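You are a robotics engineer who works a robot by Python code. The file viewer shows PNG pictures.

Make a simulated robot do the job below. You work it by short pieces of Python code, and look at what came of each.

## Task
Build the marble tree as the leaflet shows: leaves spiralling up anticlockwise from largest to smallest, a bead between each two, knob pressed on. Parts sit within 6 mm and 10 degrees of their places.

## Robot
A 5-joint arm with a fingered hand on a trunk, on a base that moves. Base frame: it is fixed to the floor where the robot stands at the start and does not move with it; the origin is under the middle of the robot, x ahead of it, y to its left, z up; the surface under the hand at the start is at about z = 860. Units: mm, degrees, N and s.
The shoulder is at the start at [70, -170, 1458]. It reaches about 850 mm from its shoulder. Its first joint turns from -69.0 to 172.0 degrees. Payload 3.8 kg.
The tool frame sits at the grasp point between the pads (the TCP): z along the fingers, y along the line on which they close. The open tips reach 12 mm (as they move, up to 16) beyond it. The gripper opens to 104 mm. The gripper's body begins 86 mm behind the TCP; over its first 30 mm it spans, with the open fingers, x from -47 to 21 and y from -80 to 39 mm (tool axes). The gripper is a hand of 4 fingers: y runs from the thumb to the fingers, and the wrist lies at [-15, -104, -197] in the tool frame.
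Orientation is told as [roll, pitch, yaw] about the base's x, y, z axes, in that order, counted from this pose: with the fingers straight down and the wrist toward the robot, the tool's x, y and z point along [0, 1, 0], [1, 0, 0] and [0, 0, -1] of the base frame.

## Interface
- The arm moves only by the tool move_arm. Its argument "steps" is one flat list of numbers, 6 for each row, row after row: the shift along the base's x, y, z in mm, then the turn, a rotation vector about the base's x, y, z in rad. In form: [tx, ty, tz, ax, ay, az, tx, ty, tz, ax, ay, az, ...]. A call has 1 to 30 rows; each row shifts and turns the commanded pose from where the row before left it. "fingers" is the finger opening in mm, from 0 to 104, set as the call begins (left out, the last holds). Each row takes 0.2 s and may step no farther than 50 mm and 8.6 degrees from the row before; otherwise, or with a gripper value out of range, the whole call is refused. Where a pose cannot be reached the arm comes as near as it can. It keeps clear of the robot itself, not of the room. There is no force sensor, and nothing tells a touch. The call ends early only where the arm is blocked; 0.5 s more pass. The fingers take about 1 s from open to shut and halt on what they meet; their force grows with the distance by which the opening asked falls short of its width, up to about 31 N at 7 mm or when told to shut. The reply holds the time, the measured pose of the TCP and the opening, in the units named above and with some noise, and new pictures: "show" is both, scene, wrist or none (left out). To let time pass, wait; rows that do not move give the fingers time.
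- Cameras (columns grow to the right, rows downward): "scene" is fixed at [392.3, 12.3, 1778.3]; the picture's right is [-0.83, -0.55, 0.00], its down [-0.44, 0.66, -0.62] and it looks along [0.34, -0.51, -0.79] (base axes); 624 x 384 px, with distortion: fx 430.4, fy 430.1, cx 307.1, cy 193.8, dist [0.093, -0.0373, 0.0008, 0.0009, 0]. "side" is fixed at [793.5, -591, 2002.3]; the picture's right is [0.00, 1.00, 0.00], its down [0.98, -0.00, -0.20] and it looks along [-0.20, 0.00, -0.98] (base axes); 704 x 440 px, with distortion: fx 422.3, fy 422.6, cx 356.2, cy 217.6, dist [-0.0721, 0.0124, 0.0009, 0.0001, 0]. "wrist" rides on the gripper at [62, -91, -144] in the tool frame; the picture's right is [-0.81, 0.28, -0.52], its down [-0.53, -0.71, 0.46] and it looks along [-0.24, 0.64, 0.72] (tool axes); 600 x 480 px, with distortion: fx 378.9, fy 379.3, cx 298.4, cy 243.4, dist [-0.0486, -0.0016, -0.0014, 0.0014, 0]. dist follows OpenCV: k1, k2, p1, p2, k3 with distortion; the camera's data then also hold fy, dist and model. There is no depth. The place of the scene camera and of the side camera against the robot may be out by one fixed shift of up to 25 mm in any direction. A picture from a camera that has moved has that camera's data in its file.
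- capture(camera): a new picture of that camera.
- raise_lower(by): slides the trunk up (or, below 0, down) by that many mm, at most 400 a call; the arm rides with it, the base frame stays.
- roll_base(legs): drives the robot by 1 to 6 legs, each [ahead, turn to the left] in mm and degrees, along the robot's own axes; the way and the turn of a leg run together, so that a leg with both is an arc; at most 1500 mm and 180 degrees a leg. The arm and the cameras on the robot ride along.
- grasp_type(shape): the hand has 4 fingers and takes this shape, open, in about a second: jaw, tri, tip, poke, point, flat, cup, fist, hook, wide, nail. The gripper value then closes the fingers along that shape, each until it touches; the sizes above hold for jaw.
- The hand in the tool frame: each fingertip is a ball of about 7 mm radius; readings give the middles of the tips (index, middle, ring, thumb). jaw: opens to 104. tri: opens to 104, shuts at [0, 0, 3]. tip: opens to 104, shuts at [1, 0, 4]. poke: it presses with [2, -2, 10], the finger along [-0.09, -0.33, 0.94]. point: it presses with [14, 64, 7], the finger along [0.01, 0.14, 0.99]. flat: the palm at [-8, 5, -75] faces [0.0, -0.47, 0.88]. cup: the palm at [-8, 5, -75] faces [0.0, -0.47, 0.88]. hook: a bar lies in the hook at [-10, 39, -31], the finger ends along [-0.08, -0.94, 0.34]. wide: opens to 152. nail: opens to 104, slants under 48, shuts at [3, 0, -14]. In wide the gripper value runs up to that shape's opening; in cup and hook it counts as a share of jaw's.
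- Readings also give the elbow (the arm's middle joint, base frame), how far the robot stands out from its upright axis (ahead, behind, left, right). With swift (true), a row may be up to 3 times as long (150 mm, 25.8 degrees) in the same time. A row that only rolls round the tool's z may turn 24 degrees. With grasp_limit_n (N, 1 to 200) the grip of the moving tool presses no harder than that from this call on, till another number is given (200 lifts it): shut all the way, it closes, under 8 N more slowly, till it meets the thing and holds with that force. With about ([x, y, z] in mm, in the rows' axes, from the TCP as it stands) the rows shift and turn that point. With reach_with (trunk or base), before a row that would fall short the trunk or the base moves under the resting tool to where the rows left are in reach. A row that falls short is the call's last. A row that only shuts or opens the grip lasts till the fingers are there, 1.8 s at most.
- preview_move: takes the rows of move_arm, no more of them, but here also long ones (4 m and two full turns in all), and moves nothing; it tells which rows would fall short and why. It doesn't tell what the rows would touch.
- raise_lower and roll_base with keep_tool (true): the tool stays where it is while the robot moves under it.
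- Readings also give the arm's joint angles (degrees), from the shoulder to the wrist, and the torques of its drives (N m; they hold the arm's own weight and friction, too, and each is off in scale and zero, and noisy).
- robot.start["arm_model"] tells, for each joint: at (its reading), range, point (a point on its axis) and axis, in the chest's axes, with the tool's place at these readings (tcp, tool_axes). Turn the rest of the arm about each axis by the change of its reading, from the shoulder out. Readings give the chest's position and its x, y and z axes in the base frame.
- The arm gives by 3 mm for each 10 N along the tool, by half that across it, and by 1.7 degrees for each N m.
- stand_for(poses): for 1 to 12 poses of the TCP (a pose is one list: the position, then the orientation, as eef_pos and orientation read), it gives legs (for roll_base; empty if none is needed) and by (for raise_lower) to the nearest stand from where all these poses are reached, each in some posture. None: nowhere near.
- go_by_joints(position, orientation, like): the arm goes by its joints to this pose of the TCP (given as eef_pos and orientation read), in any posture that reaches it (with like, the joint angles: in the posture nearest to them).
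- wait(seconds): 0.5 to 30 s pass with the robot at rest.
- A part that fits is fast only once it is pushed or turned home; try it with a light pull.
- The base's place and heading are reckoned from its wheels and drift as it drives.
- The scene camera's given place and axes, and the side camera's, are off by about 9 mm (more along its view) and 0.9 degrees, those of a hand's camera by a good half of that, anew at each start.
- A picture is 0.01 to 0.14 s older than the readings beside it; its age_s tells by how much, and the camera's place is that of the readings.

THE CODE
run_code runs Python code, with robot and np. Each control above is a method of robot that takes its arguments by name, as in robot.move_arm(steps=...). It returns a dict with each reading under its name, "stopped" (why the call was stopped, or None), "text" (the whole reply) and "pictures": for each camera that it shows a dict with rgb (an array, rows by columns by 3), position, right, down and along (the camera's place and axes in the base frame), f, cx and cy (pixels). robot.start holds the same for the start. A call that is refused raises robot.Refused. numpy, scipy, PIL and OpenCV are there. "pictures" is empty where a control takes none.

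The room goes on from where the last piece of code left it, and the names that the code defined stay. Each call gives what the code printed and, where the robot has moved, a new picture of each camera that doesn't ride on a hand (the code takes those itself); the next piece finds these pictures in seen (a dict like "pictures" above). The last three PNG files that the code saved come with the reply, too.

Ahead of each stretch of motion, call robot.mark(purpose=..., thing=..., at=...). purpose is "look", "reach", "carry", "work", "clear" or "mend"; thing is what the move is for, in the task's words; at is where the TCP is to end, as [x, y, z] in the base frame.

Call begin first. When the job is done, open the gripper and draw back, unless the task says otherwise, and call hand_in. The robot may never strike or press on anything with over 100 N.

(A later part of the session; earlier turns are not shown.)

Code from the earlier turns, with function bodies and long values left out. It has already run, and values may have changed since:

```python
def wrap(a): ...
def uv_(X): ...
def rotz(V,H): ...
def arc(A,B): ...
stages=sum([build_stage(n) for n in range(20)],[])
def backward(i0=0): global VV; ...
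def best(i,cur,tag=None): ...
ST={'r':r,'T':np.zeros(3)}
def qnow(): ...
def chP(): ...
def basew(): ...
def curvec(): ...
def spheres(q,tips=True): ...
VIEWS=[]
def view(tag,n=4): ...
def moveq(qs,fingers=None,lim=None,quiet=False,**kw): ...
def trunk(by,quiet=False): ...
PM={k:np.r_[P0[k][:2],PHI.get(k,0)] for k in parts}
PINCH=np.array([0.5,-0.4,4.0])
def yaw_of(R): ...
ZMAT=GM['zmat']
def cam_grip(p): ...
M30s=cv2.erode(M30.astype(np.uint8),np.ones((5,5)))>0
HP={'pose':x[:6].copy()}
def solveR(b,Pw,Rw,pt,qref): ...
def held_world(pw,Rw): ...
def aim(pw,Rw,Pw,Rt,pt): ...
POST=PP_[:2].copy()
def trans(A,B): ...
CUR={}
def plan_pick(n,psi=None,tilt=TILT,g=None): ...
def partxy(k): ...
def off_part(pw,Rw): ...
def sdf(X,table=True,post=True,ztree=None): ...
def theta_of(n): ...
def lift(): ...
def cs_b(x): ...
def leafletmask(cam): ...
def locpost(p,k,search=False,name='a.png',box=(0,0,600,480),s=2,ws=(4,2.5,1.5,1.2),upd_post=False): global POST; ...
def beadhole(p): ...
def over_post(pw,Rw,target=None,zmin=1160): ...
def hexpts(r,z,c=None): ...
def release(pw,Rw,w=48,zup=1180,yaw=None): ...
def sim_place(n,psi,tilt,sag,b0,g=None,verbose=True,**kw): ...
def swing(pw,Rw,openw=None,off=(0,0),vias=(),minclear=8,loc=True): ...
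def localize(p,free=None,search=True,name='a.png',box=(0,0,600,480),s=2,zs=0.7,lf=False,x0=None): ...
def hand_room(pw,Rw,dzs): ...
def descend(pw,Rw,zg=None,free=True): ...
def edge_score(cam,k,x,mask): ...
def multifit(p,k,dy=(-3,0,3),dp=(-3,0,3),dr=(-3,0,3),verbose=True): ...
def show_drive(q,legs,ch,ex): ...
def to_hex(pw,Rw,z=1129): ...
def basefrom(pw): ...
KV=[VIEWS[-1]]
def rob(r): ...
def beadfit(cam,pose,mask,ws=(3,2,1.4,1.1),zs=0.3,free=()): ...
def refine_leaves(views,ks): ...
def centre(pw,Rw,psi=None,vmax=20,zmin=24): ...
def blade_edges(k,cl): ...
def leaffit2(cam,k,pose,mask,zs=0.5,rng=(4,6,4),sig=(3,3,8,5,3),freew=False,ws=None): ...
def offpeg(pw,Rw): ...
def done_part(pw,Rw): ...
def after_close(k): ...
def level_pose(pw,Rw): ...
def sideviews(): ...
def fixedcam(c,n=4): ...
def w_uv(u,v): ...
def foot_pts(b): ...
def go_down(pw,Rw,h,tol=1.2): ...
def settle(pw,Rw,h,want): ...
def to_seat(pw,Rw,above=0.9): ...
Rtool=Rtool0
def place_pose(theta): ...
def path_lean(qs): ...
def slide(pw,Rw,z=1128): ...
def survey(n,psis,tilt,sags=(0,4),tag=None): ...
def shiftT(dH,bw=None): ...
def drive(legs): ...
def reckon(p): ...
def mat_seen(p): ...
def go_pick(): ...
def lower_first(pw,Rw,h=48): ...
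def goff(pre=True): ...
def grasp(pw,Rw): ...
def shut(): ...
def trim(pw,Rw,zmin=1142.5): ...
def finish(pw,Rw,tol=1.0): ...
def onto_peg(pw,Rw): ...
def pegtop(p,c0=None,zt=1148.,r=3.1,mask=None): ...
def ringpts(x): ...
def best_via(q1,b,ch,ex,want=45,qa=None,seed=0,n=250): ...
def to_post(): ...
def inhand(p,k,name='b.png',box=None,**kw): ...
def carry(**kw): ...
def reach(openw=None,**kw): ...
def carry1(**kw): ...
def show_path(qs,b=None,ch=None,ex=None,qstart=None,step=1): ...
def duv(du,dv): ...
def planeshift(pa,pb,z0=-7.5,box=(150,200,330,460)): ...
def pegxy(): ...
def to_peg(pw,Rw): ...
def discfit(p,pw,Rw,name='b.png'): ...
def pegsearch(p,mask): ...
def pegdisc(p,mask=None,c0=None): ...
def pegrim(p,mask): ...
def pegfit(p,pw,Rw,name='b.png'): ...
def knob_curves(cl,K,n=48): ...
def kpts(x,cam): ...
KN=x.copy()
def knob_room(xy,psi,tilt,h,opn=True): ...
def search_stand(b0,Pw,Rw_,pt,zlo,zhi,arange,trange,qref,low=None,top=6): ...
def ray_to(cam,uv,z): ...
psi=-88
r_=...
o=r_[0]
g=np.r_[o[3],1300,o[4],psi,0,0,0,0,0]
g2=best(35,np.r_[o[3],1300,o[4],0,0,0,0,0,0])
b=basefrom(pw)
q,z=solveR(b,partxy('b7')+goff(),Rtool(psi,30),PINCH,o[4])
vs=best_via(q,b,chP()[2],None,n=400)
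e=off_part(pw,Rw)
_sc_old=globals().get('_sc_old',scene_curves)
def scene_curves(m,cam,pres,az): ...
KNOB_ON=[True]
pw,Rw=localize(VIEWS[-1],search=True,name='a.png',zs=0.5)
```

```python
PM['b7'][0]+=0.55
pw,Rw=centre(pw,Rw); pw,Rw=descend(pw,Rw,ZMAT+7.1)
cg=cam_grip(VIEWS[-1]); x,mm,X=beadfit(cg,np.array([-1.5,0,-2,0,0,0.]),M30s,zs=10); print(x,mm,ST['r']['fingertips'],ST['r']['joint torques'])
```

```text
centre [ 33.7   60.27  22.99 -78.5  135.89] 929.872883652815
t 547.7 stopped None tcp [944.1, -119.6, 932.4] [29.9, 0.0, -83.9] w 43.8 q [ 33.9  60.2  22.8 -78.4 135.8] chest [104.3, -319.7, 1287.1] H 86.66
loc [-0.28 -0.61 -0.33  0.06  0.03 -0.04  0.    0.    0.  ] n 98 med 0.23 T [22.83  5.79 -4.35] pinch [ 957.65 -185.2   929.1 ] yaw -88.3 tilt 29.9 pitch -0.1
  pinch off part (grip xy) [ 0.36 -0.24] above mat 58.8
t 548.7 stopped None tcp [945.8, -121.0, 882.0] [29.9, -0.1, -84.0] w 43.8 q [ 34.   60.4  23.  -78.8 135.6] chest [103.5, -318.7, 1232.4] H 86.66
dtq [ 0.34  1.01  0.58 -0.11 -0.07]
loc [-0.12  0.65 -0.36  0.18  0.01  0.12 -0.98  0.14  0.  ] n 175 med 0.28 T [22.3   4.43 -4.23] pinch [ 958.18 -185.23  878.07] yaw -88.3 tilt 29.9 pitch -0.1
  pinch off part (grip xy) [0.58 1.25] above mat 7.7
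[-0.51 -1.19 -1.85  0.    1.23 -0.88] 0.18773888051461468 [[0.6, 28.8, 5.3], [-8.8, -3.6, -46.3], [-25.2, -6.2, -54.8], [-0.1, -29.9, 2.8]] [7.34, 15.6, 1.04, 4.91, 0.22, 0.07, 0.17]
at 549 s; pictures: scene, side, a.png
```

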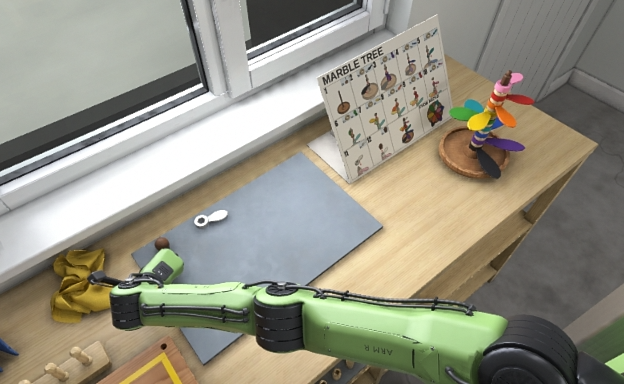

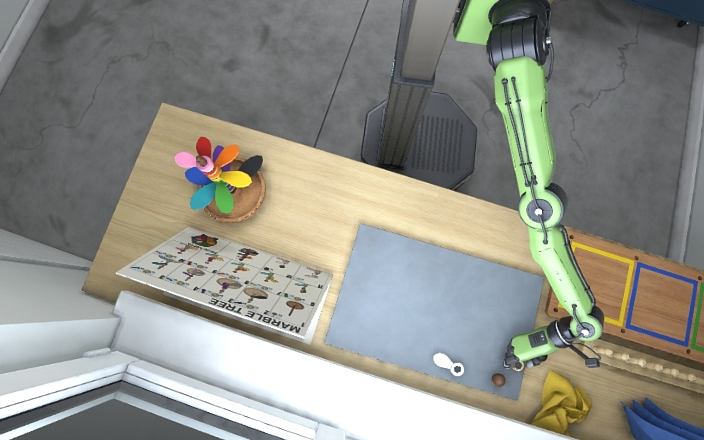

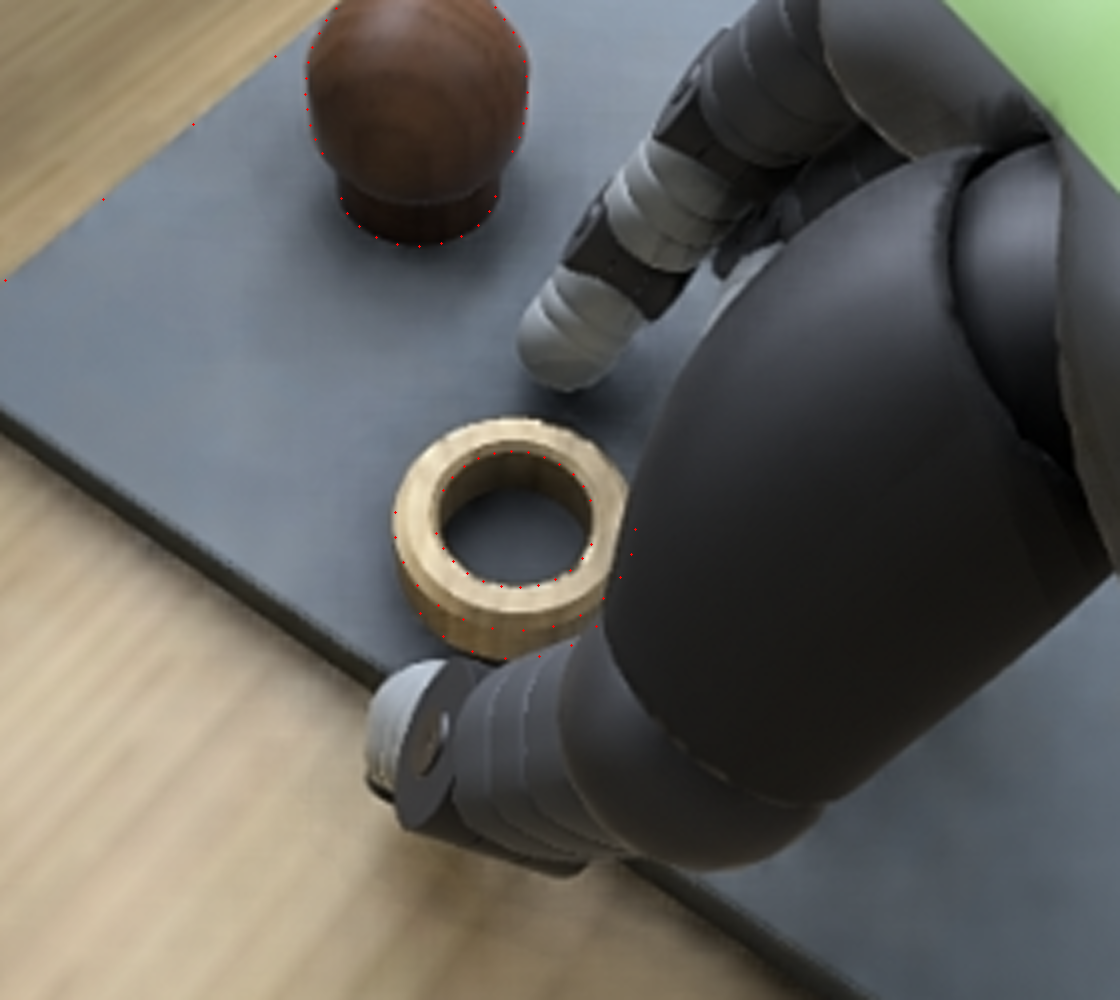

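```python
shut()
```

```text
t 550.2 stopped None tcp [945.3, -121.4, 882.2] [29.9, -0.1, -84.0] w 24.8 q [ 33.9  60.3  22.9 -78.6 135.7] chest [103.8, -320.6, 1234.3] H 86.66
tips [0.3, 19.2, 4.0] [0.5, -22.1, 3.3] tq [7.46, 14.5, 1.02, 4.42, 0.22, 0.14, 0.2]
loc [-0.05  0.29 -0.28  0.18  0.01 -0.02  0.    0.    0.  ] n 143 med 0.31 T [22.31  4.99 -4.25] pinch [ 957.69 -185.61  878.36] yaw -88.3 tilt 29.9 pitch -0.1
expected [-2.   -0.75 -2.51 -0.   -0.1   0.1 ]
in hand [-1.29 -1.13 -2.49 -0.    0.92 -0.14] med 0.2
arc -155 -85.8 (resid -7) cost 2.7 q [-45. 109.  86.   1. 155.] z -297 [-314 -280] dq 3.7 gap 44
place yaw -40.0 tilt 30.0 pitch 0.0 chest 1481 swing clear 61 lean 38 drive clear 22
clear at seat 14.0 chest low 1415
at 550 s; pictures: scene, side, b.png
```

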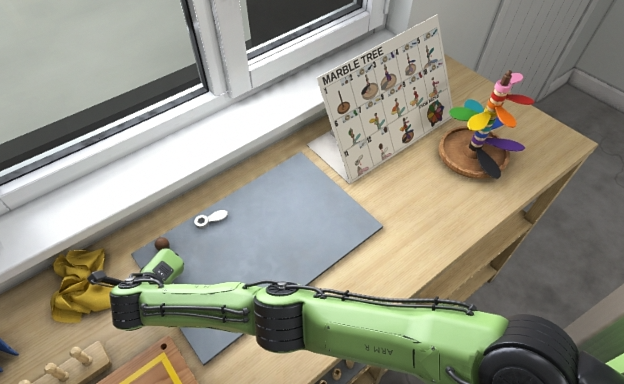

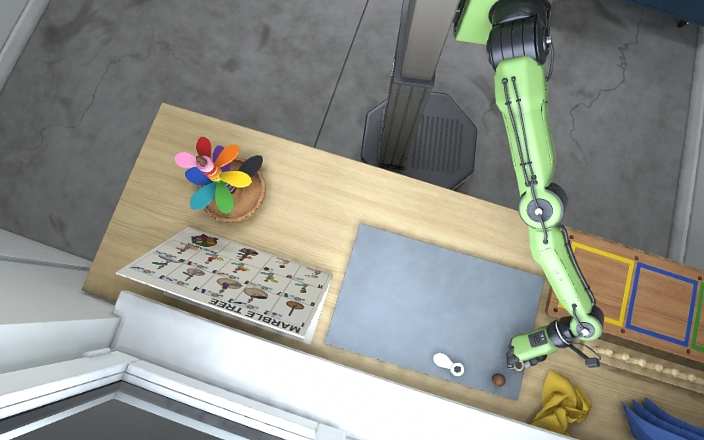

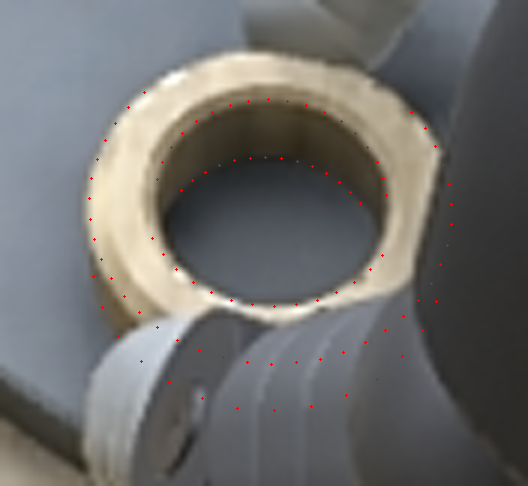

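```python
HP['pose'][2]=-2.1; HP['pose'][0]-=0.2
ok=carry1()
```

```text
arc -155 -85.8 (resid -7) cost 2.7 q [-45. 109.  86.   1. 155.] z -297 [-313 -279] dq 3.7 gap 44
place yaw -40.0 tilt 30.0 pitch 0.0 chest 1481 swing clear 60 lean 38 drive clear 21
clear at seat 14.0 chest low 1415
t 553.5 stopped None tcp [945.6, -119.6, 1126.9] [29.9, -0.1, -84.0] w 23.9 q [ 34.   60.4  23.  -78.8 135.6] chest [103.7, -320.1, 1478.1] H 86.66
[0.3, 19.2, 4.0] [0.5, -22.7, 2.8]
in hand [-1.68 -0.66 -2.1  -0.    0.17 -0.01] med 0.15
arc -155 -85.8 (resid -8) cost 2.6 q [-45. 109.  86.   2. 155.] z -296 [-313 -279] dq 3.7 gap 44
place yaw -40.0 tilt 30.0 pitch 0.0 chest 1480 swing clear 60 lean 38 drive clear 21
clear at seat 15.0 chest low 1414
arrive z 1182
plain: clear 59 len 852 lean 38 | via [array([ -7.,  58.,  60., -59., 142.])] clear 81 len 511 lean 13
[ 32.  60.  25. -78. 136.] tcp [ 969.  106. 1125.] min 152 16 lean 1
[ 26.  59.  30. -77. 136.] tcp [ 970.  116. 1120.] min 147 16 lean 4
[ 20.  59.  37. -74. 137.] tcp [ 967.  130. 1111.] min 146 16 lean 8
[ 13.  58.  43. -71. 138.] tcp [ 960.  142. 1100.] min 141 18 lean 10
[  6.  58.  49. -68. 139.] tcp [ 948.  154. 1087.] min 126 18 lean 12
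[ -0.  58.  55. -64. 140.] tcp [ 931.  163. 1072.] min 109 29 lean 12
[ -7.  58.  60. -59. 142.] tcp [ 910.  169. 1054.] min 91 29 lean 12
[-12.  59.  64. -54. 143.] tcp [ 891.  174. 1044.] min 80 29 lean 12
[-18.  61.  68. -49. 144.] tcp [ 876.  185. 1049.] min 84 29 lean 12
[-22.  65.  72. -43. 145.] tcp [ 861.  201. 1062.] min 97 29 lean 12
[-26.  69.  74. -38. 147.] tcp [ 845.  218. 1079.] min 114 29 lean 13
[-29.  73.  77. -33. 148.] tcp [ 825.  237. 1096.] min 133 29 lean 13
[-32.  78.  79. -28. 149.] tcp [ 802.  256. 1113.] min 140 17 lean 12
[-35.  82.  81. -24. 150.] tcp [ 775.  274. 1129.] min 139 1 lean 11
[-37.  87.  82. -19. 151.] tcp [ 745.  290. 1144.] min 149 1 lean 10
[-39.  92.  84. -14. 152.] tcp [ 713.  304. 1156.] min 170 1 lean 8
[-41.  98.  85.  -9. 153.] tcp [ 680.  315. 1168.] min 189 11 lean 6
[-43. 103.  85.  -4. 154.] tcp [ 645.  323. 1177.] min 210 11 lean 3
[-44. 107.  86.  -0. 155.] tcp [ 619.  327. 1184.] min 229 11 lean 1
[-45. 109.  86.   2. 155.] tcp [ 607.  329. 1187.] min 238 11 lean 0
least 80
[(238, 11), (206, 11), (210, 1), (243, 17), (279, 11), (253, 11), (211, 10), (144, 9), (115, 0), (126, 17), (90, 29), (54, 29), (19, 29)] gap [ 45.  52.  48.  44.  46.  55.  70.  92. 119. 120. 125. 135. 151.]
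at 554 s; pictures: scene, side, b.png
```

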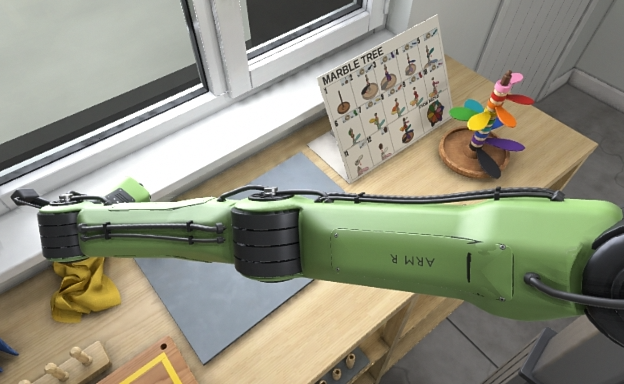

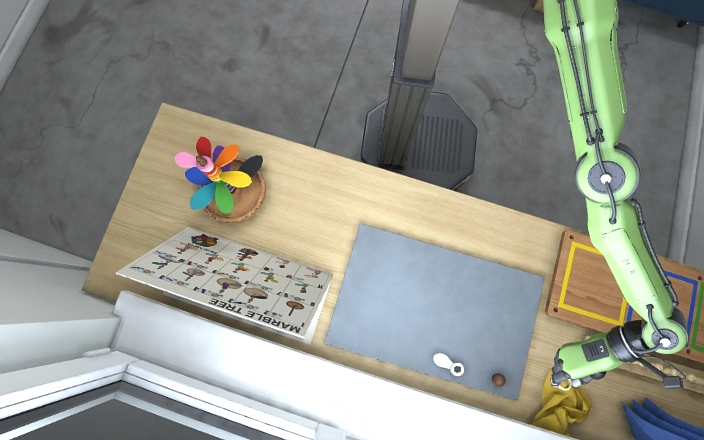

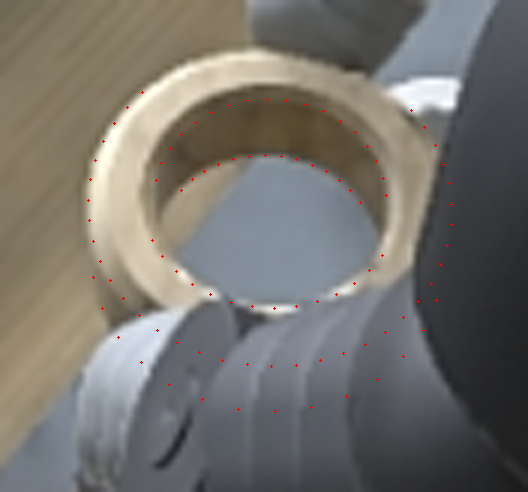

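```python
o2=CUR['arc2']; before=HP['pose'].copy(); moveq(list(CUR['vias'])+[o2[4]]); CUR['vias']=None
p=view('b7 swung',10); inhand(p,'b7',name='b.png'); d=HP['pose']-before; t=np.array(ST['r']['fingertips']); print(d,t[[0,3]])
if np.abs(d[:2]).max()<1.3 and np.abs(d[4:]).max()<4 and t[0,1]-t[3,1]>38.5:
    drive([o2[1:3]]); p=view('b7 at post',10); inhand(p,'b7',name=None,zs=0.05); pw,Rw=locpost(p,'b7',search=True); print('base',basew(),'planned',o2[3])
```

```text
t 558.1 stopped None tcp [642.3, 179.3, 1187.8] [30.0, -0.1, 50.0] w 24.5 q [-44.5 108.8  86.3   1.3 154.7] chest [103.6, -319.6, 1481.0] H 86.66
in hand [-1.47 -0.49 -2.09 -0.   -1.82  0.57] med 0.12
[ 0.21  0.17  0.    0.   -1.99  0.58] [[  0.3  17.7   3.8]
 [ -0.2 -22.3   3.3]]
t 562.4 stopped None tcp [517.9, -941.4, 1188.7] [29.9, 0.1, -38.3] w 24.4 q [-44.6 108.8  86.4   1.1 154.7] chest [3.7, -415.6, 1481.5] H -1.71
in hand [-0.95 -0.44 -2.09 -0.   -0.53 -1.42] med 0.19
locpost [-3.41 -2.99  0.7  -0.05 -0.   -0.16 -0.65 -0.5  -0.01  0.13  0.05] n [10, 11, 0, 55] med 0.3 T [11.33  4.37 -2.9 ]
  part: off post (grip xy) [ -1.41 -15.75] z mid 1183.9 yaw,pitch,roll [-41.29  -0.62  -1.5 ] | hand yaw -41.3 tilt 29.9 pitch 0.1
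base [  -6.01 -410.88   -4.62] planned [  -6.6  -411.52   -3.37]
at 562 s; pictures: scene, side, b.png, a.png
```

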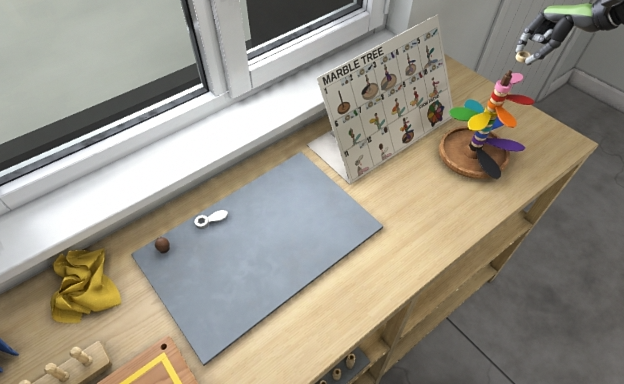

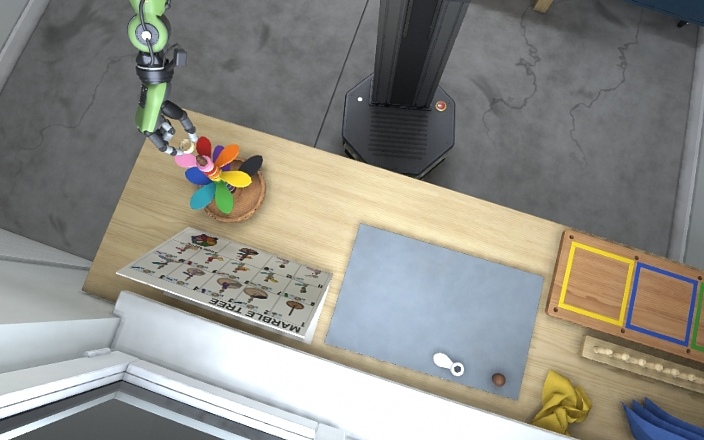

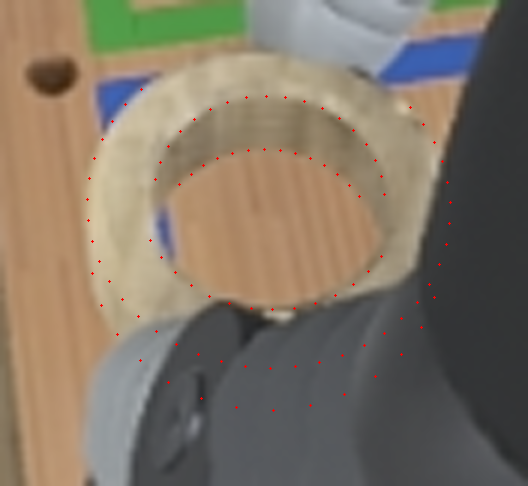

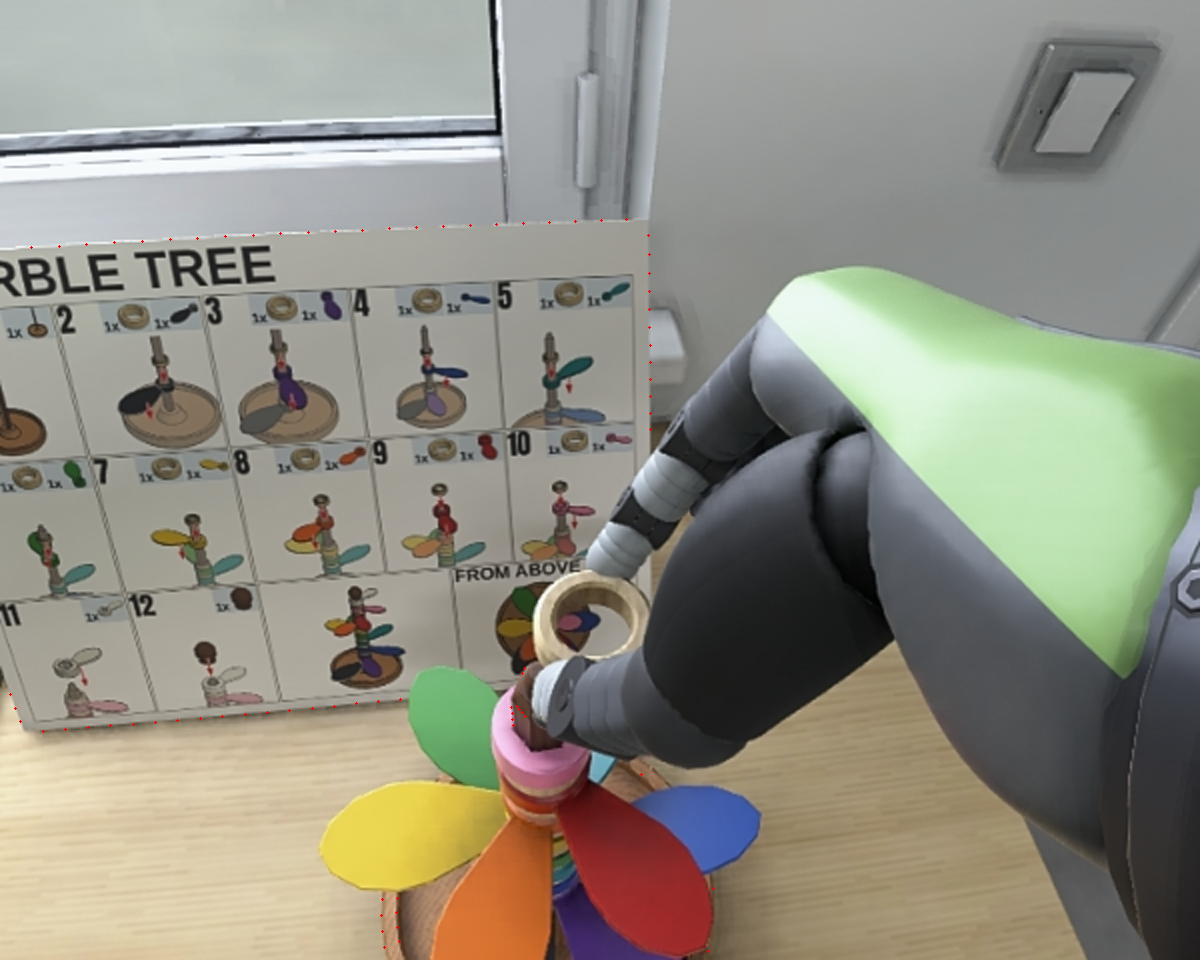

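```python
tg=POST+rotz(np.array([-0.8,-0.8]),yaw_of(Rw)); pw,Rw=over_post(pw,Rw,tg)
c,R=held_world(pw,Rw); assert np.linalg.norm(c[:2]-tg)<2.2
trunk(1147-c[2]); p=view('b7 peg',12); inhand(p,'b7',name=None); pw,Rw=locpost(p,'b7',name=None); CUR['peg']=pegfit(p,pw,Rw); print(offpeg(pw,Rw),ST['r']['fingertips'])
```

```text
aim [-44.71 111.18  87.66  -0.13 157.16] 1191.616446292943
t 563.2 stopped None tcp [527.2, -929.3, 1195.8] [29.9, 0.0, -38.3] w 24.4 q [-44.7 111.2  87.8  -0.3 157.1] chest [2.3, -415.5, 1481.7] H -1.71
in hand [-0.93 -0.48 -2.09 -0.   -0.17 -1.7 ] med 0.18
locpost [-0.24 -1.92  0.52  0.02 -0.03 -0.   -0.26 -0.19 -0.   -0.14 -0.16] n [0, 6, 0, 58] med 0.26 T [11.38  2.66 -2.9 ]
  part: off post (grip xy) [-0.95 -1.83] z mid 1191.2 yaw,pitch,roll [-41.25  -0.23  -1.75] | hand yaw -41.2 tilt 29.9 pitch 0.1
t 564.3 stopped None tcp [526.7, -928.4, 1153.2] [29.9, 0.0, -38.3] w 24.4 q [-44.8 111.3  87.7  -0.2 157.2] chest [2.5, -415.3, 1438.2] H -1.71
in hand [-0.94 -0.44 -2.09 -0.   -0.04 -1.19] med 0.21
locpost [-0.3   0.03  0.55  0.02 -0.04 -0.11 -0.1  -0.21 -0.   -0.03 -0.04] n [0, 9, 0, 52] med 0.17 T [13.07  3.85 -3.02]
  part: off post (grip xy) [-1.7  -1.63] z mid 1148.5 yaw,pitch,roll [-41.38  -0.13  -1.3 ] | hand yaw -41.4 tilt 29.9 pitch 0.1
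  part off peg: disc [-0.98 -0.8 ] 21 rim [-0.7 -0.7] 24 post [-1.7  -1.63]
[-0.99 -0.87] [[0.3, 17.7, 3.8], [-8.1, -1.9, -56.2], [-25.0, -5.4, -64.2], [0.7, -21.5, 2.9]]
at 564 s; pictures: scene, side, b.png
```

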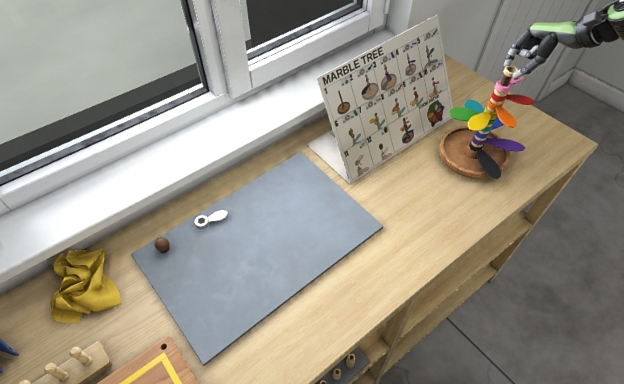

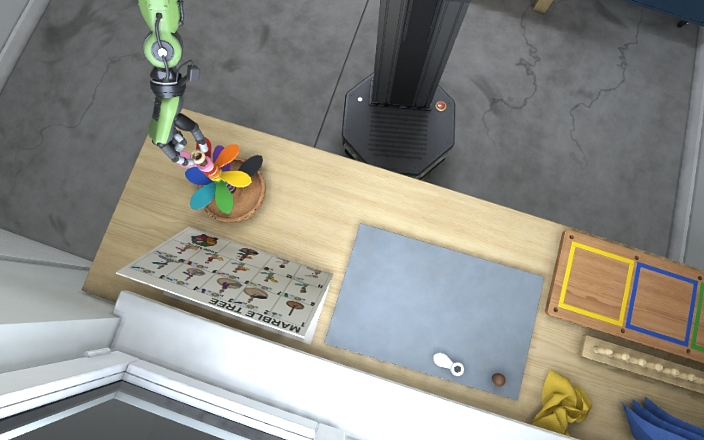

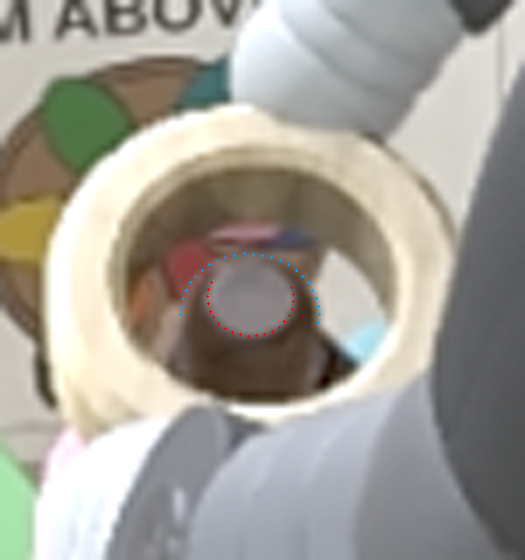

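```python
Rt,pt=level_pose(pw,Rw); c,R=held_world(pw,Rw); tg=c[:2]+rotz(np.array([0.6,0.6]),yaw_of(Rw))
q,z=aim(pw,Rw,tg,Rw,pt); print(q-qnow(),z); assert 1144<z<1152
moveq([q],vmax=15,nmin=1)
p=view('b7 trimmed',12); inhand(p,'b7',name=None); pw,Rw=locpost(p,'b7',name=None); CUR['peg']=pegfit(p,pw,Rw); e=offpeg(pw,Rw); print(e)
if -0.75<e[0]<0.6 and abs(e[1])<0.9: pw,Rw=slide(pw,Rw,1129)
```

```text
[-0.01  0.19 -0.07  0.04  0.17] 1149.177746849653
t 564.8 stopped None tcp [528.3, -929.2, 1154.3] [29.9, 0.1, -38.3] w 24.4 q [-44.8 111.4  87.6  -0.2 157.4] chest [2.7, -415.7, 1438.2] H -1.71
in hand [-0.86 -0.4  -2.09 -0.   -0.56 -0.69] med 0.17
locpost [-1.06  0.91  0.31  0.02 -0.02  0.09 -0.1  -0.14 -0.    0.02 -0.07] n [0, 8, 0, 52] med 0.29 T [10.68  4.17 -2.93]
  part: off post (grip xy) [-1.   -1.23] z mid 1148.9 yaw,pitch,roll [-41.33  -0.59  -0.79] | hand yaw -41.3 tilt 29.9 pitch 0.0
  part off peg: disc [-0.51 -0.42] 21 rim [0.51 0.2 ] 24 post [-1.   -1.23]
[-0.61 -0.52]
t 565.8 stopped None tcp [528.3, -929.5, 1134.9] [29.9, -0.1, -38.5] w 24.4 q [-44.8 111.5  87.6  -0.2 157.5] chest [3.1, -414.8, 1418.1] H -1.71
in hand [-1.08 -0.41 -1.74 -0.   -0.   -0.35] med 0.17
  shift in hand [-0.22 -0.02  0.35 -0.    0.56  0.34]
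locpost [-0.14 -0.45  0.47  0.02 -0.03  0.09 -0.11 -0.18 -0.   -0.03 -0.03] n [0, 9, 0, 51] med 0.21 T [ 9.22  3.17 -2.85]
  part: off post (grip xy) [-1.12 -1.16] z mid 1129.5 yaw,pitch,roll [-41.33  -0.08  -0.42] | hand yaw -41.3 tilt 29.9 pitch 0.1
  tq [ 9.19  9.71 -1.28 -0.15  0.17]
t 566.9 stopped None tcp [527.7, -928.1, 1124.3] [29.9, -0.2, -38.3] w 24.4 q [-44.7 111.4  87.6  -0.1 157.3] chest [3.4, -415.5, 1406.3] H -1.71
in hand [-1.01 -0.41 -1.82 -0.   -0.39 -2.29] med 0.3
  shift in hand [ 0.06  0.   -0.08  0.   -0.38 -1.94] due mid 1118.0
locpost [ 0.27 -0.32  0.48  0.02 -0.04 -0.19 -0.15 -0.16 -0.    0.04 -0.11] n [0, 10, 0, 51] med 0.23 T [12.72  4.57 -3.03]
  part: off post (grip xy) [-1.46 -1.02] z mid 1119.1 yaw,pitch,roll [-41.38  -0.52  -2.35] | hand yaw -41.4 tilt 29.9 pitch 0.1
  tq [ 9.72 10.04 -1.56 -0.22  0.19]
at 567 s; pictures: scene, side, b.png, a.png
```

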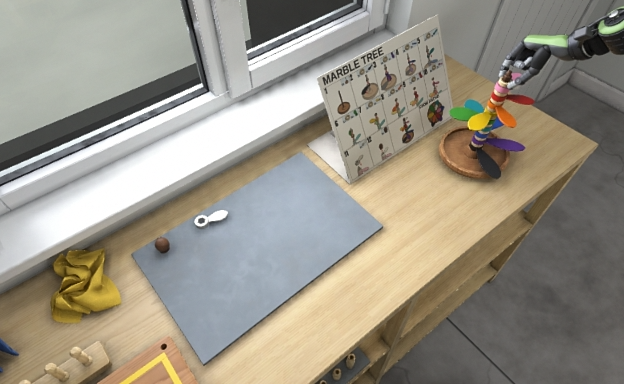

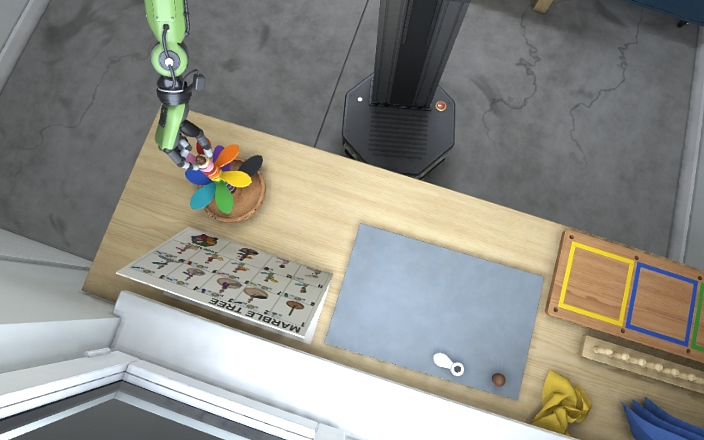

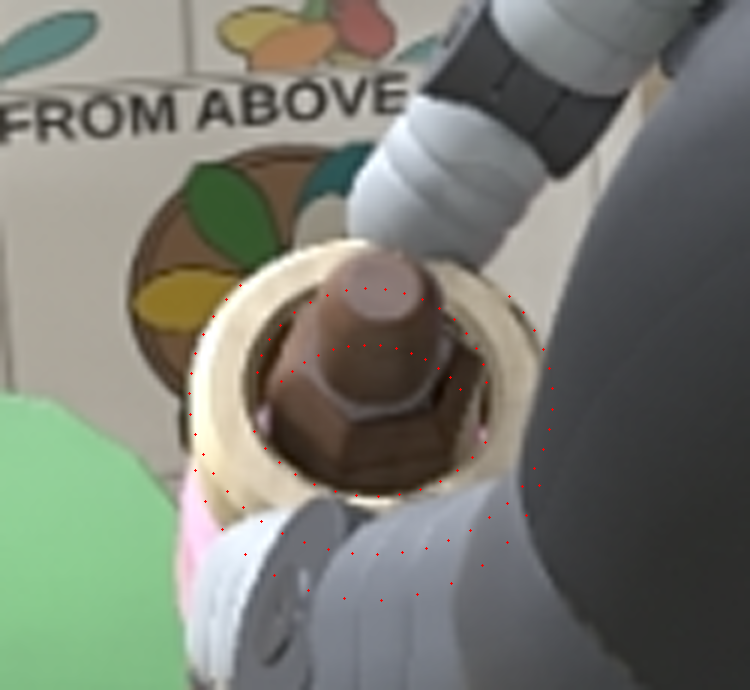

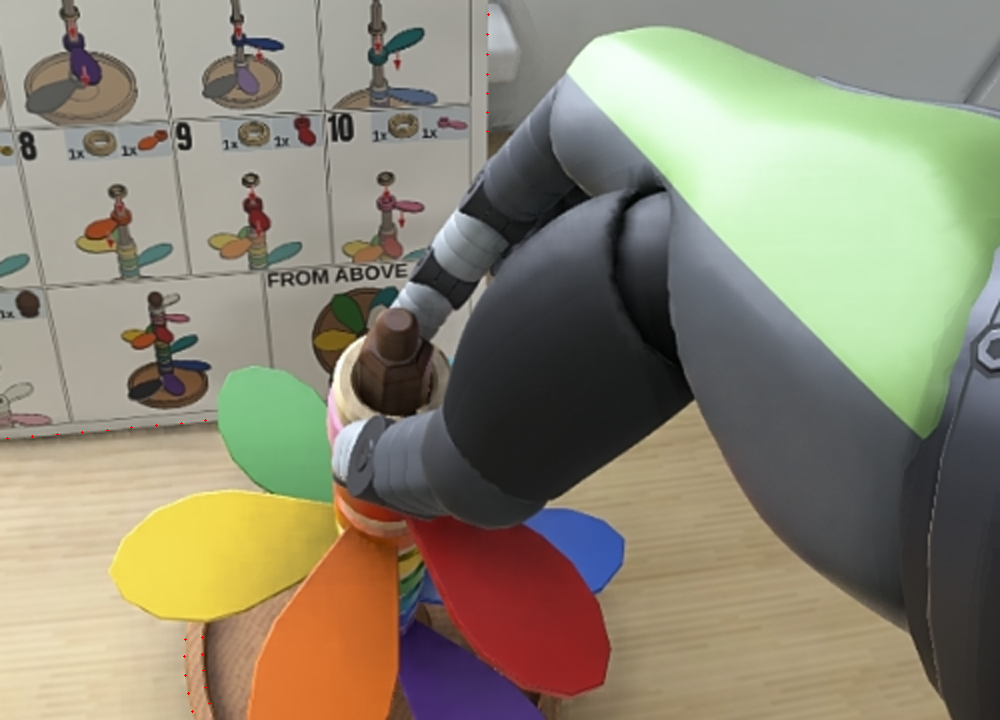

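```python
pw,Rw=done_part(pw,Rw)
S=stages[36]; c=trans(curvec()[None],S)[0]+VV[36]; print(PM['white'],theta_of(18)%360,uv_(np.r_[PM['white'][:2],0]))
for tag in np.unique(S[:,10]):
    j=np.where(S[:,10]==tag)[0]; i=j[c[j].argmin()]; g_=S[i]; g2_=best(37,g_,tag)
    print(tag,'psi',g_[9],'rel',round(wrap(PM['white'][2]-g_[9])),'knob',knob_room(PM['white'][:2],g_[9],34,7.5),'cost',round(c[i],2),g_[:9].round(),np.round(arc(basew(),g_)),'| place psi',g2_[9],np.round(arc(g_,g2_)))
```

```text
t 568.3 stopped None tcp [527.7, -928.4, 1124.0] [29.9, -0.2, -38.3] w 47.7 q [-44.7 111.4  87.6  -0.1 157.3] chest [3.6, -415.8, 1406.3] H -1.71
tips [0.3, 31.5, 3.9] [-0.3, -32.1, 3.0] tq [9.68, 10.29, 1.1, -1.63, 0.23, -0.15, 0.21]
t 569.6 stopped None tcp [527.9, -929.9, 1179.8] [30.1, -0.1, -38.2] w 47.8 q [-44.5 111.3  87.7   0.  157.2] chest [3.6, -416.2, 1464.5] H -1.71
locpost [ 0.11 -0.21  0.52  0.04  0.    0.1  -0.62 -0.2  -0.   -0.06 -0.03] n [4, 5, 0, 56] med 0.27 T [11.87  3.76 -2.94]
pinch [ 493.02 -949.15 1178.21]
white  pick  uvH [ 195. -320.   59.] ch 1313.0 q [ 26.  48.  40. -54. 111.] psi -58.0 tag -130.0 rel [ 463. -738. -434.] arc [116.  64.  -2.]
white  place uvH [ 103. -463.   20.] ch 1427.0 q [-47.  92.  43.  68. 114.] psi 17.0 tag -130.0 rel [ 336. -627. -297.] arc [-174.  -39.   -2.]
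knob   pick  uvH [ 208. -258.   72.] ch 1337.0 q [ 26.  52.  26. -56. 126.] psi -70.0 tag 0.0 rel [ 330. -806. -447.] arc [239.  52.  -1.]
knob   place uvH [ 191. -285.  -13.] ch 1443.0 q [-44. 108.  86.   2. 153.] psi -50.0 tag 0.0 rel [ 526. -513. -299.] arc [-34. -85.  -6.]
[ 964.41 -345.75 -119.48] 316.70000000000005 [[1023.36  -48.68    0.  ]]
-130.0 psi -58.3 rel -61 knob (66, 18) cost 27.45 [  93. -364.   59. 1313.   26.   48.   40.  -54.  111.] [116.  64.  -2.] | place psi 16.700000000000045 [-174.  -39.   -2.]
-125.0 psi -53.3 rel -66 knob (68, 18) cost 28.78 [  93. -365.   55. 1305.   28.   45.   43.  -52.  104.] [115.  60.   0.] | place psi 21.700000000000045 [-369.  -22.    6.]
-120.0 psi -48.30000000000001 rel -71 knob (71, 18) cost 37.91 [ 211.    2.   65. 1365.  -40.   58.   20.   12.  160.] [422.  70. 248.] | place psi 26.700000000000045 [-1214.     1.    -3.]
-115.0 psi -43.30000000000001 rel -76 knob (73, 18) cost 36.18 [ 184.  -65.   70. 1365.  -40.   58.   20.   12.  160.] [373.  75. 189.] | place psi 31.700000000000045 [-1216.    -1.     2.]
-110.0 psi -38.30000000000001 rel -81 knob (76, 18) cost 35.37 [ 175. -113.   71. 1376.  -37.   58.   23.   11.  155.] [339.  76. 151.] | place psi 36.700000000000045 [-1227.     3.    -1.]
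at 570 s; pictures: scene, side, a.png
```

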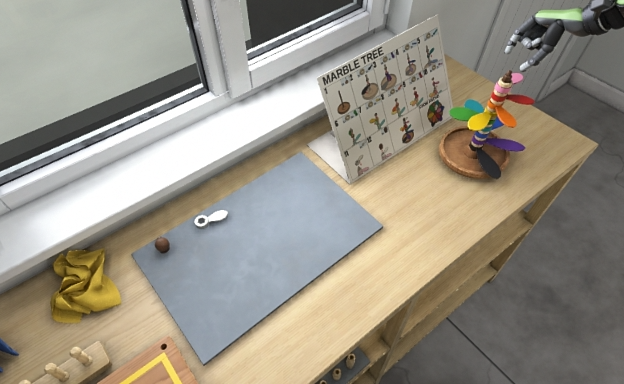

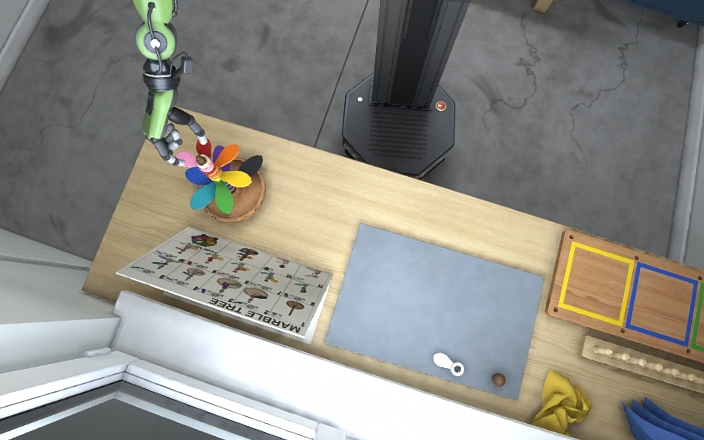

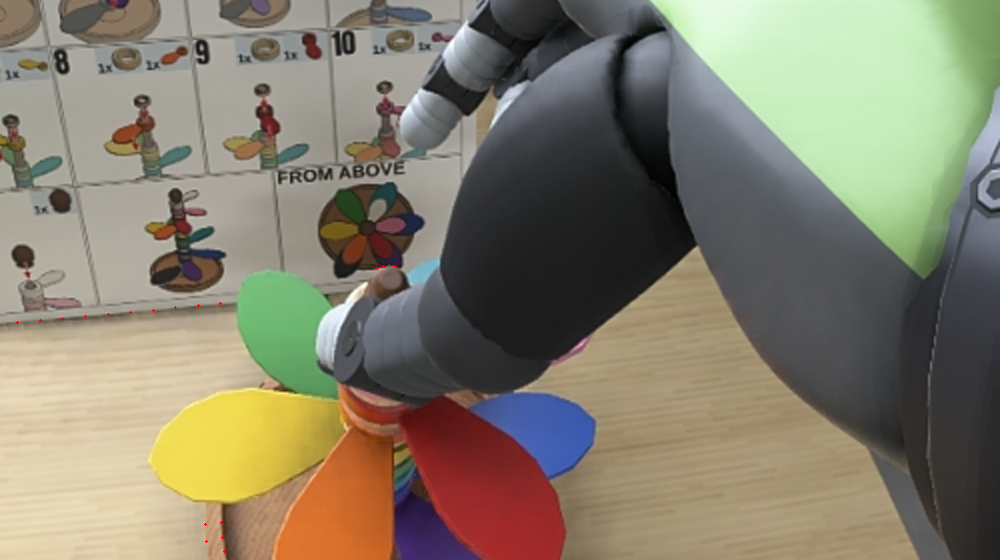

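```python
g=best(36,curvec(),-130); g2=best(37,g,-130)
for psi in (-62,-58,-54,-50):
    plan_pick(18,psi,34,g); o=CUR['arc']
    if o is None: continue
    X,rr=spheres(o[4]); X=rotz(X,o[3][2])+np.r_[o[3][:2],0]; low=ZMAT+7-o[5]
    print('    room',[(round(float((sdf(X+[0,0,low+d],table=False)-rr).min())),int((sdf(X+[0,0,low+d],table=False)-rr).argmin())) for d in (0,20,40,60,100,150)],'chest low',round(low))
    print('    ',end=''); sim_place(18,psi,34,1,o[3],g2)
```

```text
arc 116 67.1 (resid -2) cost 3.3 q [ 20.  50.  39. -51. 121.] z -444 [-458 -428] dq 4.8 gap 44
white psi -62 tag -130.0 drive clear 30 swing clear 45 fingers 62.7 hover z 1020
    room [(30, 1), (28, 1), (28, 0), (27, 17), (27, 17), (50, 17)] chest low 1322
    psi -62 tilt 34 sag 1 -> place yaw 14.2 tilt 32.3 pitch 1.1 arc -175 -42.5 (resid -2) cost 2.8 q [-45.  91.  42.  69. 117.] z -292 [-311 -270] dq 4.2 gap 47
arc 107 63.7 (resid -2) cost 3.0 q [ 24.  48.  43. -51. 114.] z -423 [-439 -403] dq 4.5 gap 46
white psi -58 tag -130.0 drive clear 30 swing clear 61 fingers 64.6 hover z 1042
    room [(27, 1), (24, 1), (24, 1), (24, 1), (26, 17), (49, 17)] chest low 1300
    psi -58 tilt 34 sag 1 -> place yaw 18.2 tilt 32.2 pitch 1.0 arc -166 -36.9 (resid -6) cost 3.5 q [-46.  91.  36.  76. 115.] z -278 [-299 -251] dq 5.0 gap 51
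arc 107 63.7 (resid -2) cost 2.9 q [ 25.  47.  36. -43. 111.] z -446 [-459 -431] dq 4.7 gap 46
white psi -54 tag -130.0 drive clear 30 swing clear 41 fingers 66.6 hover z 1019
    room [(24, 1), (21, 1), (21, 1), (21, 1), (24, 17), (48, 17)] chest low 1323
    psi -54 tilt 34 sag 1 -> place yaw 22.2 tilt 32.2 pitch 0.8 arc -192 -33.5 (resid -6) cost 4.3 q [-46.  90.  34.  79. 114.] z -276 [-298 -247] dq 5.3 gap 52
arc 107 62.6 (resid -2) cost 3.2 q [ 28.  46.  31. -36. 106.] z -460 [-471 -447] dq 5.3 gap 45
white psi -50 tag -130.0 drive clear 30 swing clear 30 fingers 68.6 hover z 1004
    room [(21, 1), (18, 1), (18, 1), (18, 1), (23, 17), (47, 17)] chest low 1337
    psi -50 tilt 34 sag 1 -> place yaw 26.2 tilt 32.1 pitch 0.7 arc -227 -27.9 (resid -6) cost 5.2 q [-47.  89.  31.  81. 113.] z -279 [-303 -250] dq 5.4 gap 53
at 570 s; pictures: none, as the robot has not moved
```

```python
psi=-59; plan_pick(18,psi,34,g); o=CUR['arc']; show_drive(qnow(),[o[1:3]],chP()[2],None)
pw,Rw=go_pick(); KV.append(VIEWS[-1])
b=basefrom(pw); q,z=solveR(b,partxy('white')+goff(),Rtool(psi,34),PINCH,o[4]); print(q,z+chP()[2])
vs=best_via(q,b,chP()[2],None,n=400); show_path(vs+[q],b,step=2)
```

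```text
arc 107 63.7 (resid -2) cost 3.0 q [ 24.  49.  44. -53. 115.] z -416 [-434 -395] dq 4.5 gap 46
white psi -59 tag -130.0 drive clear 30 swing clear 66 fingers 64.1 hover z 1048
[(30, 18), (46, 18), (50, 18), (93, 7), (127, 17), (115, 17), (122, 9), (153, 10), (202, 10), (253, 11), (268, 11), (273, 17), (243, 17)] gap [151. 139. 130. 123. 120. 119. 111.  92.  76.  63.  54.  48.  46.]
t 573.2 stopped None tcp [779.4, -108.7, 1183.0] [30.0, -0.1, 26.3] w 47.8 q [-44.6 111.3  87.6  -0.1 157.3] chest [91.3, -365.1, 1466.3] H 63.02
loc [ 1.89  3.8  -0.12  0.01  0.02 -0.03  0.    0.    0.  ] n 103 med 0.16 T [20.97  9.35 -4.07] pinch [ 789.93 -152.7  1179.09] yaw 22.3 tilt 30.0 pitch 0.1
seen 95 base [  86.13 -361.31   58.95] planned [  84.85 -365.46   59.05]
[ 23.42  48.64  43.17 -52.38 115.05] 1044.91980748152
plain: clear 67 len 600 lean 29 | via [array([-24.,  71.,  84., -28., 133.])] clear 67 len 304 lean 14
[-44. 109.  88.  -1. 156.] tcp [ 811.   76. 1179.] min 242 17 lean 1
[-40.  96.  87. -10. 149.] tcp [ 856.   32. 1152.] min 242 17 lean 6
[-32.  81.  86. -20. 140.] tcp [ 895.  -12. 1115.] min 201 17 lean 11
[-20.  67.  82. -31. 131.] tcp [ 924.  -27. 1089.] min 161 17 lean 14
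[ -7.  58.  73. -40. 124.] tcp [ 966.  -38. 1071.] min 118 17 lean 14
[  7.  52.  59. -46. 119.] tcp [1000.  -47. 1053.] min 81 17 lean 10
[ 21.  49.  46. -52. 116.] tcp [1020.  -50. 1047.] min 64 17 lean 5
least 63
at 573 s; pictures: scene, side, a.png
```

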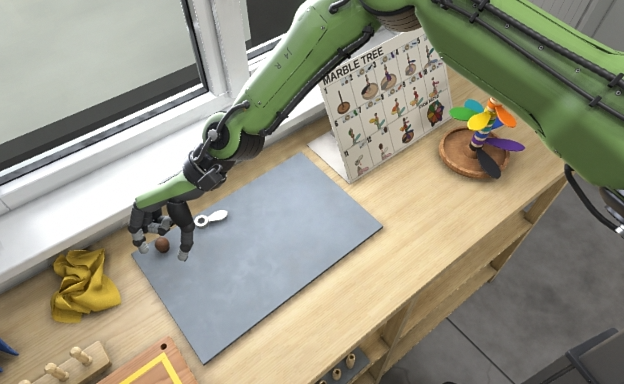

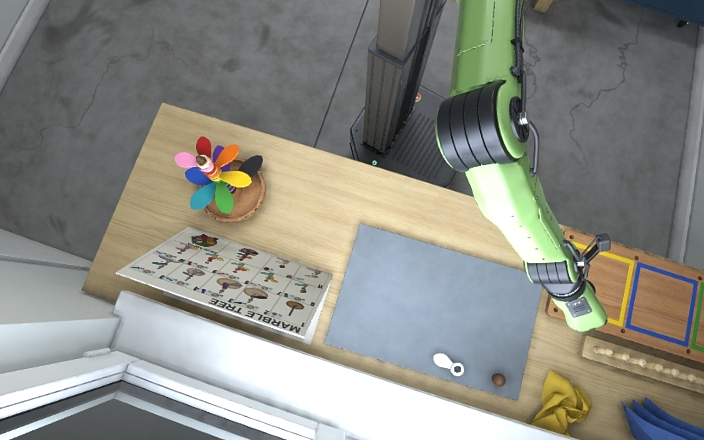

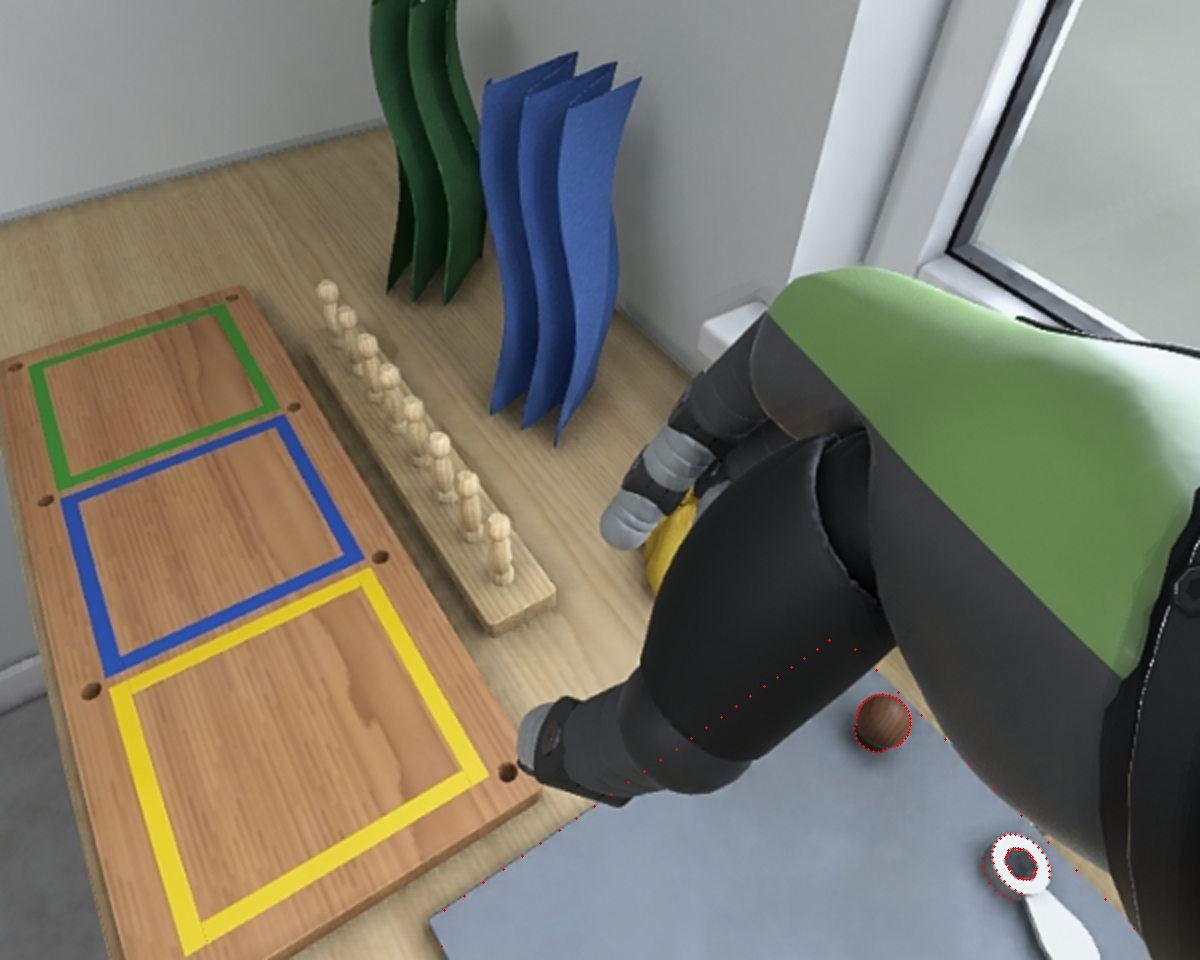

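```python
pw,Rw=swing(pw,Rw,openw=47,off=goff(),vias=vs); KV.append(VIEWS[-1])
room=hand_room(pw,Rw,[0,-50,-100,-135]); print(room)
if min(room)>15:
    trunk(ZMAT+40-(pw+Rw@PINCH)[2]); p=view('white lowered',8); pw,Rw=localize(p,search=False,name='a.png',zs=0.5); off_part(pw,Rw)
```

```text
to [ 23.42  48.64  43.17 -52.38 115.05] hover z 1045 clear 63
t 576.4 stopped None tcp [966.1, -289.0, 1047.2] [34.1, 0.0, -55.1] w 47.3 q [ 23.3  48.6  43.1 -52.1 115.4] chest [92.8, -364.9, 1466.5] H 63.02
loc [-1.11 -2.4  -0.27  0.    0.03  0.15  0.    0.    0.  ] n 60 med 0.16 T [18.91  4.45 -3.92] pinch [ 964.78 -348.89 1043.39] yaw -58.9 tilt 34.2 pitch -0.1
  pinch off part (grip xy) [ 2.88 -1.3 ] above mat 173.0
[61.1, 28.5, 24.6, 24.1]
t 578.5 stopped None tcp [966.7, -289.0, 916.3] [34.3, -0.1, -54.9] w 47.3 q [ 23.3  48.7  43.2 -52.1 115.3] chest [92.1, -364.4, 1334.1] H 63.02
loc [ 0.15  0.01 -0.81 -0.03  0.06 -0.21  0.    0.    0.  ] n 76 med 0.39 T [20.34  7.83 -4.12] pinch [ 965.3  -348.32  911.89] yaw -59.0 tilt 34.3 pitch 0.0
  pinch off part (grip xy) [ 2.66 -0.56] above mat 41.5
at 578 s; pictures: scene, side, b.png, a.png
```

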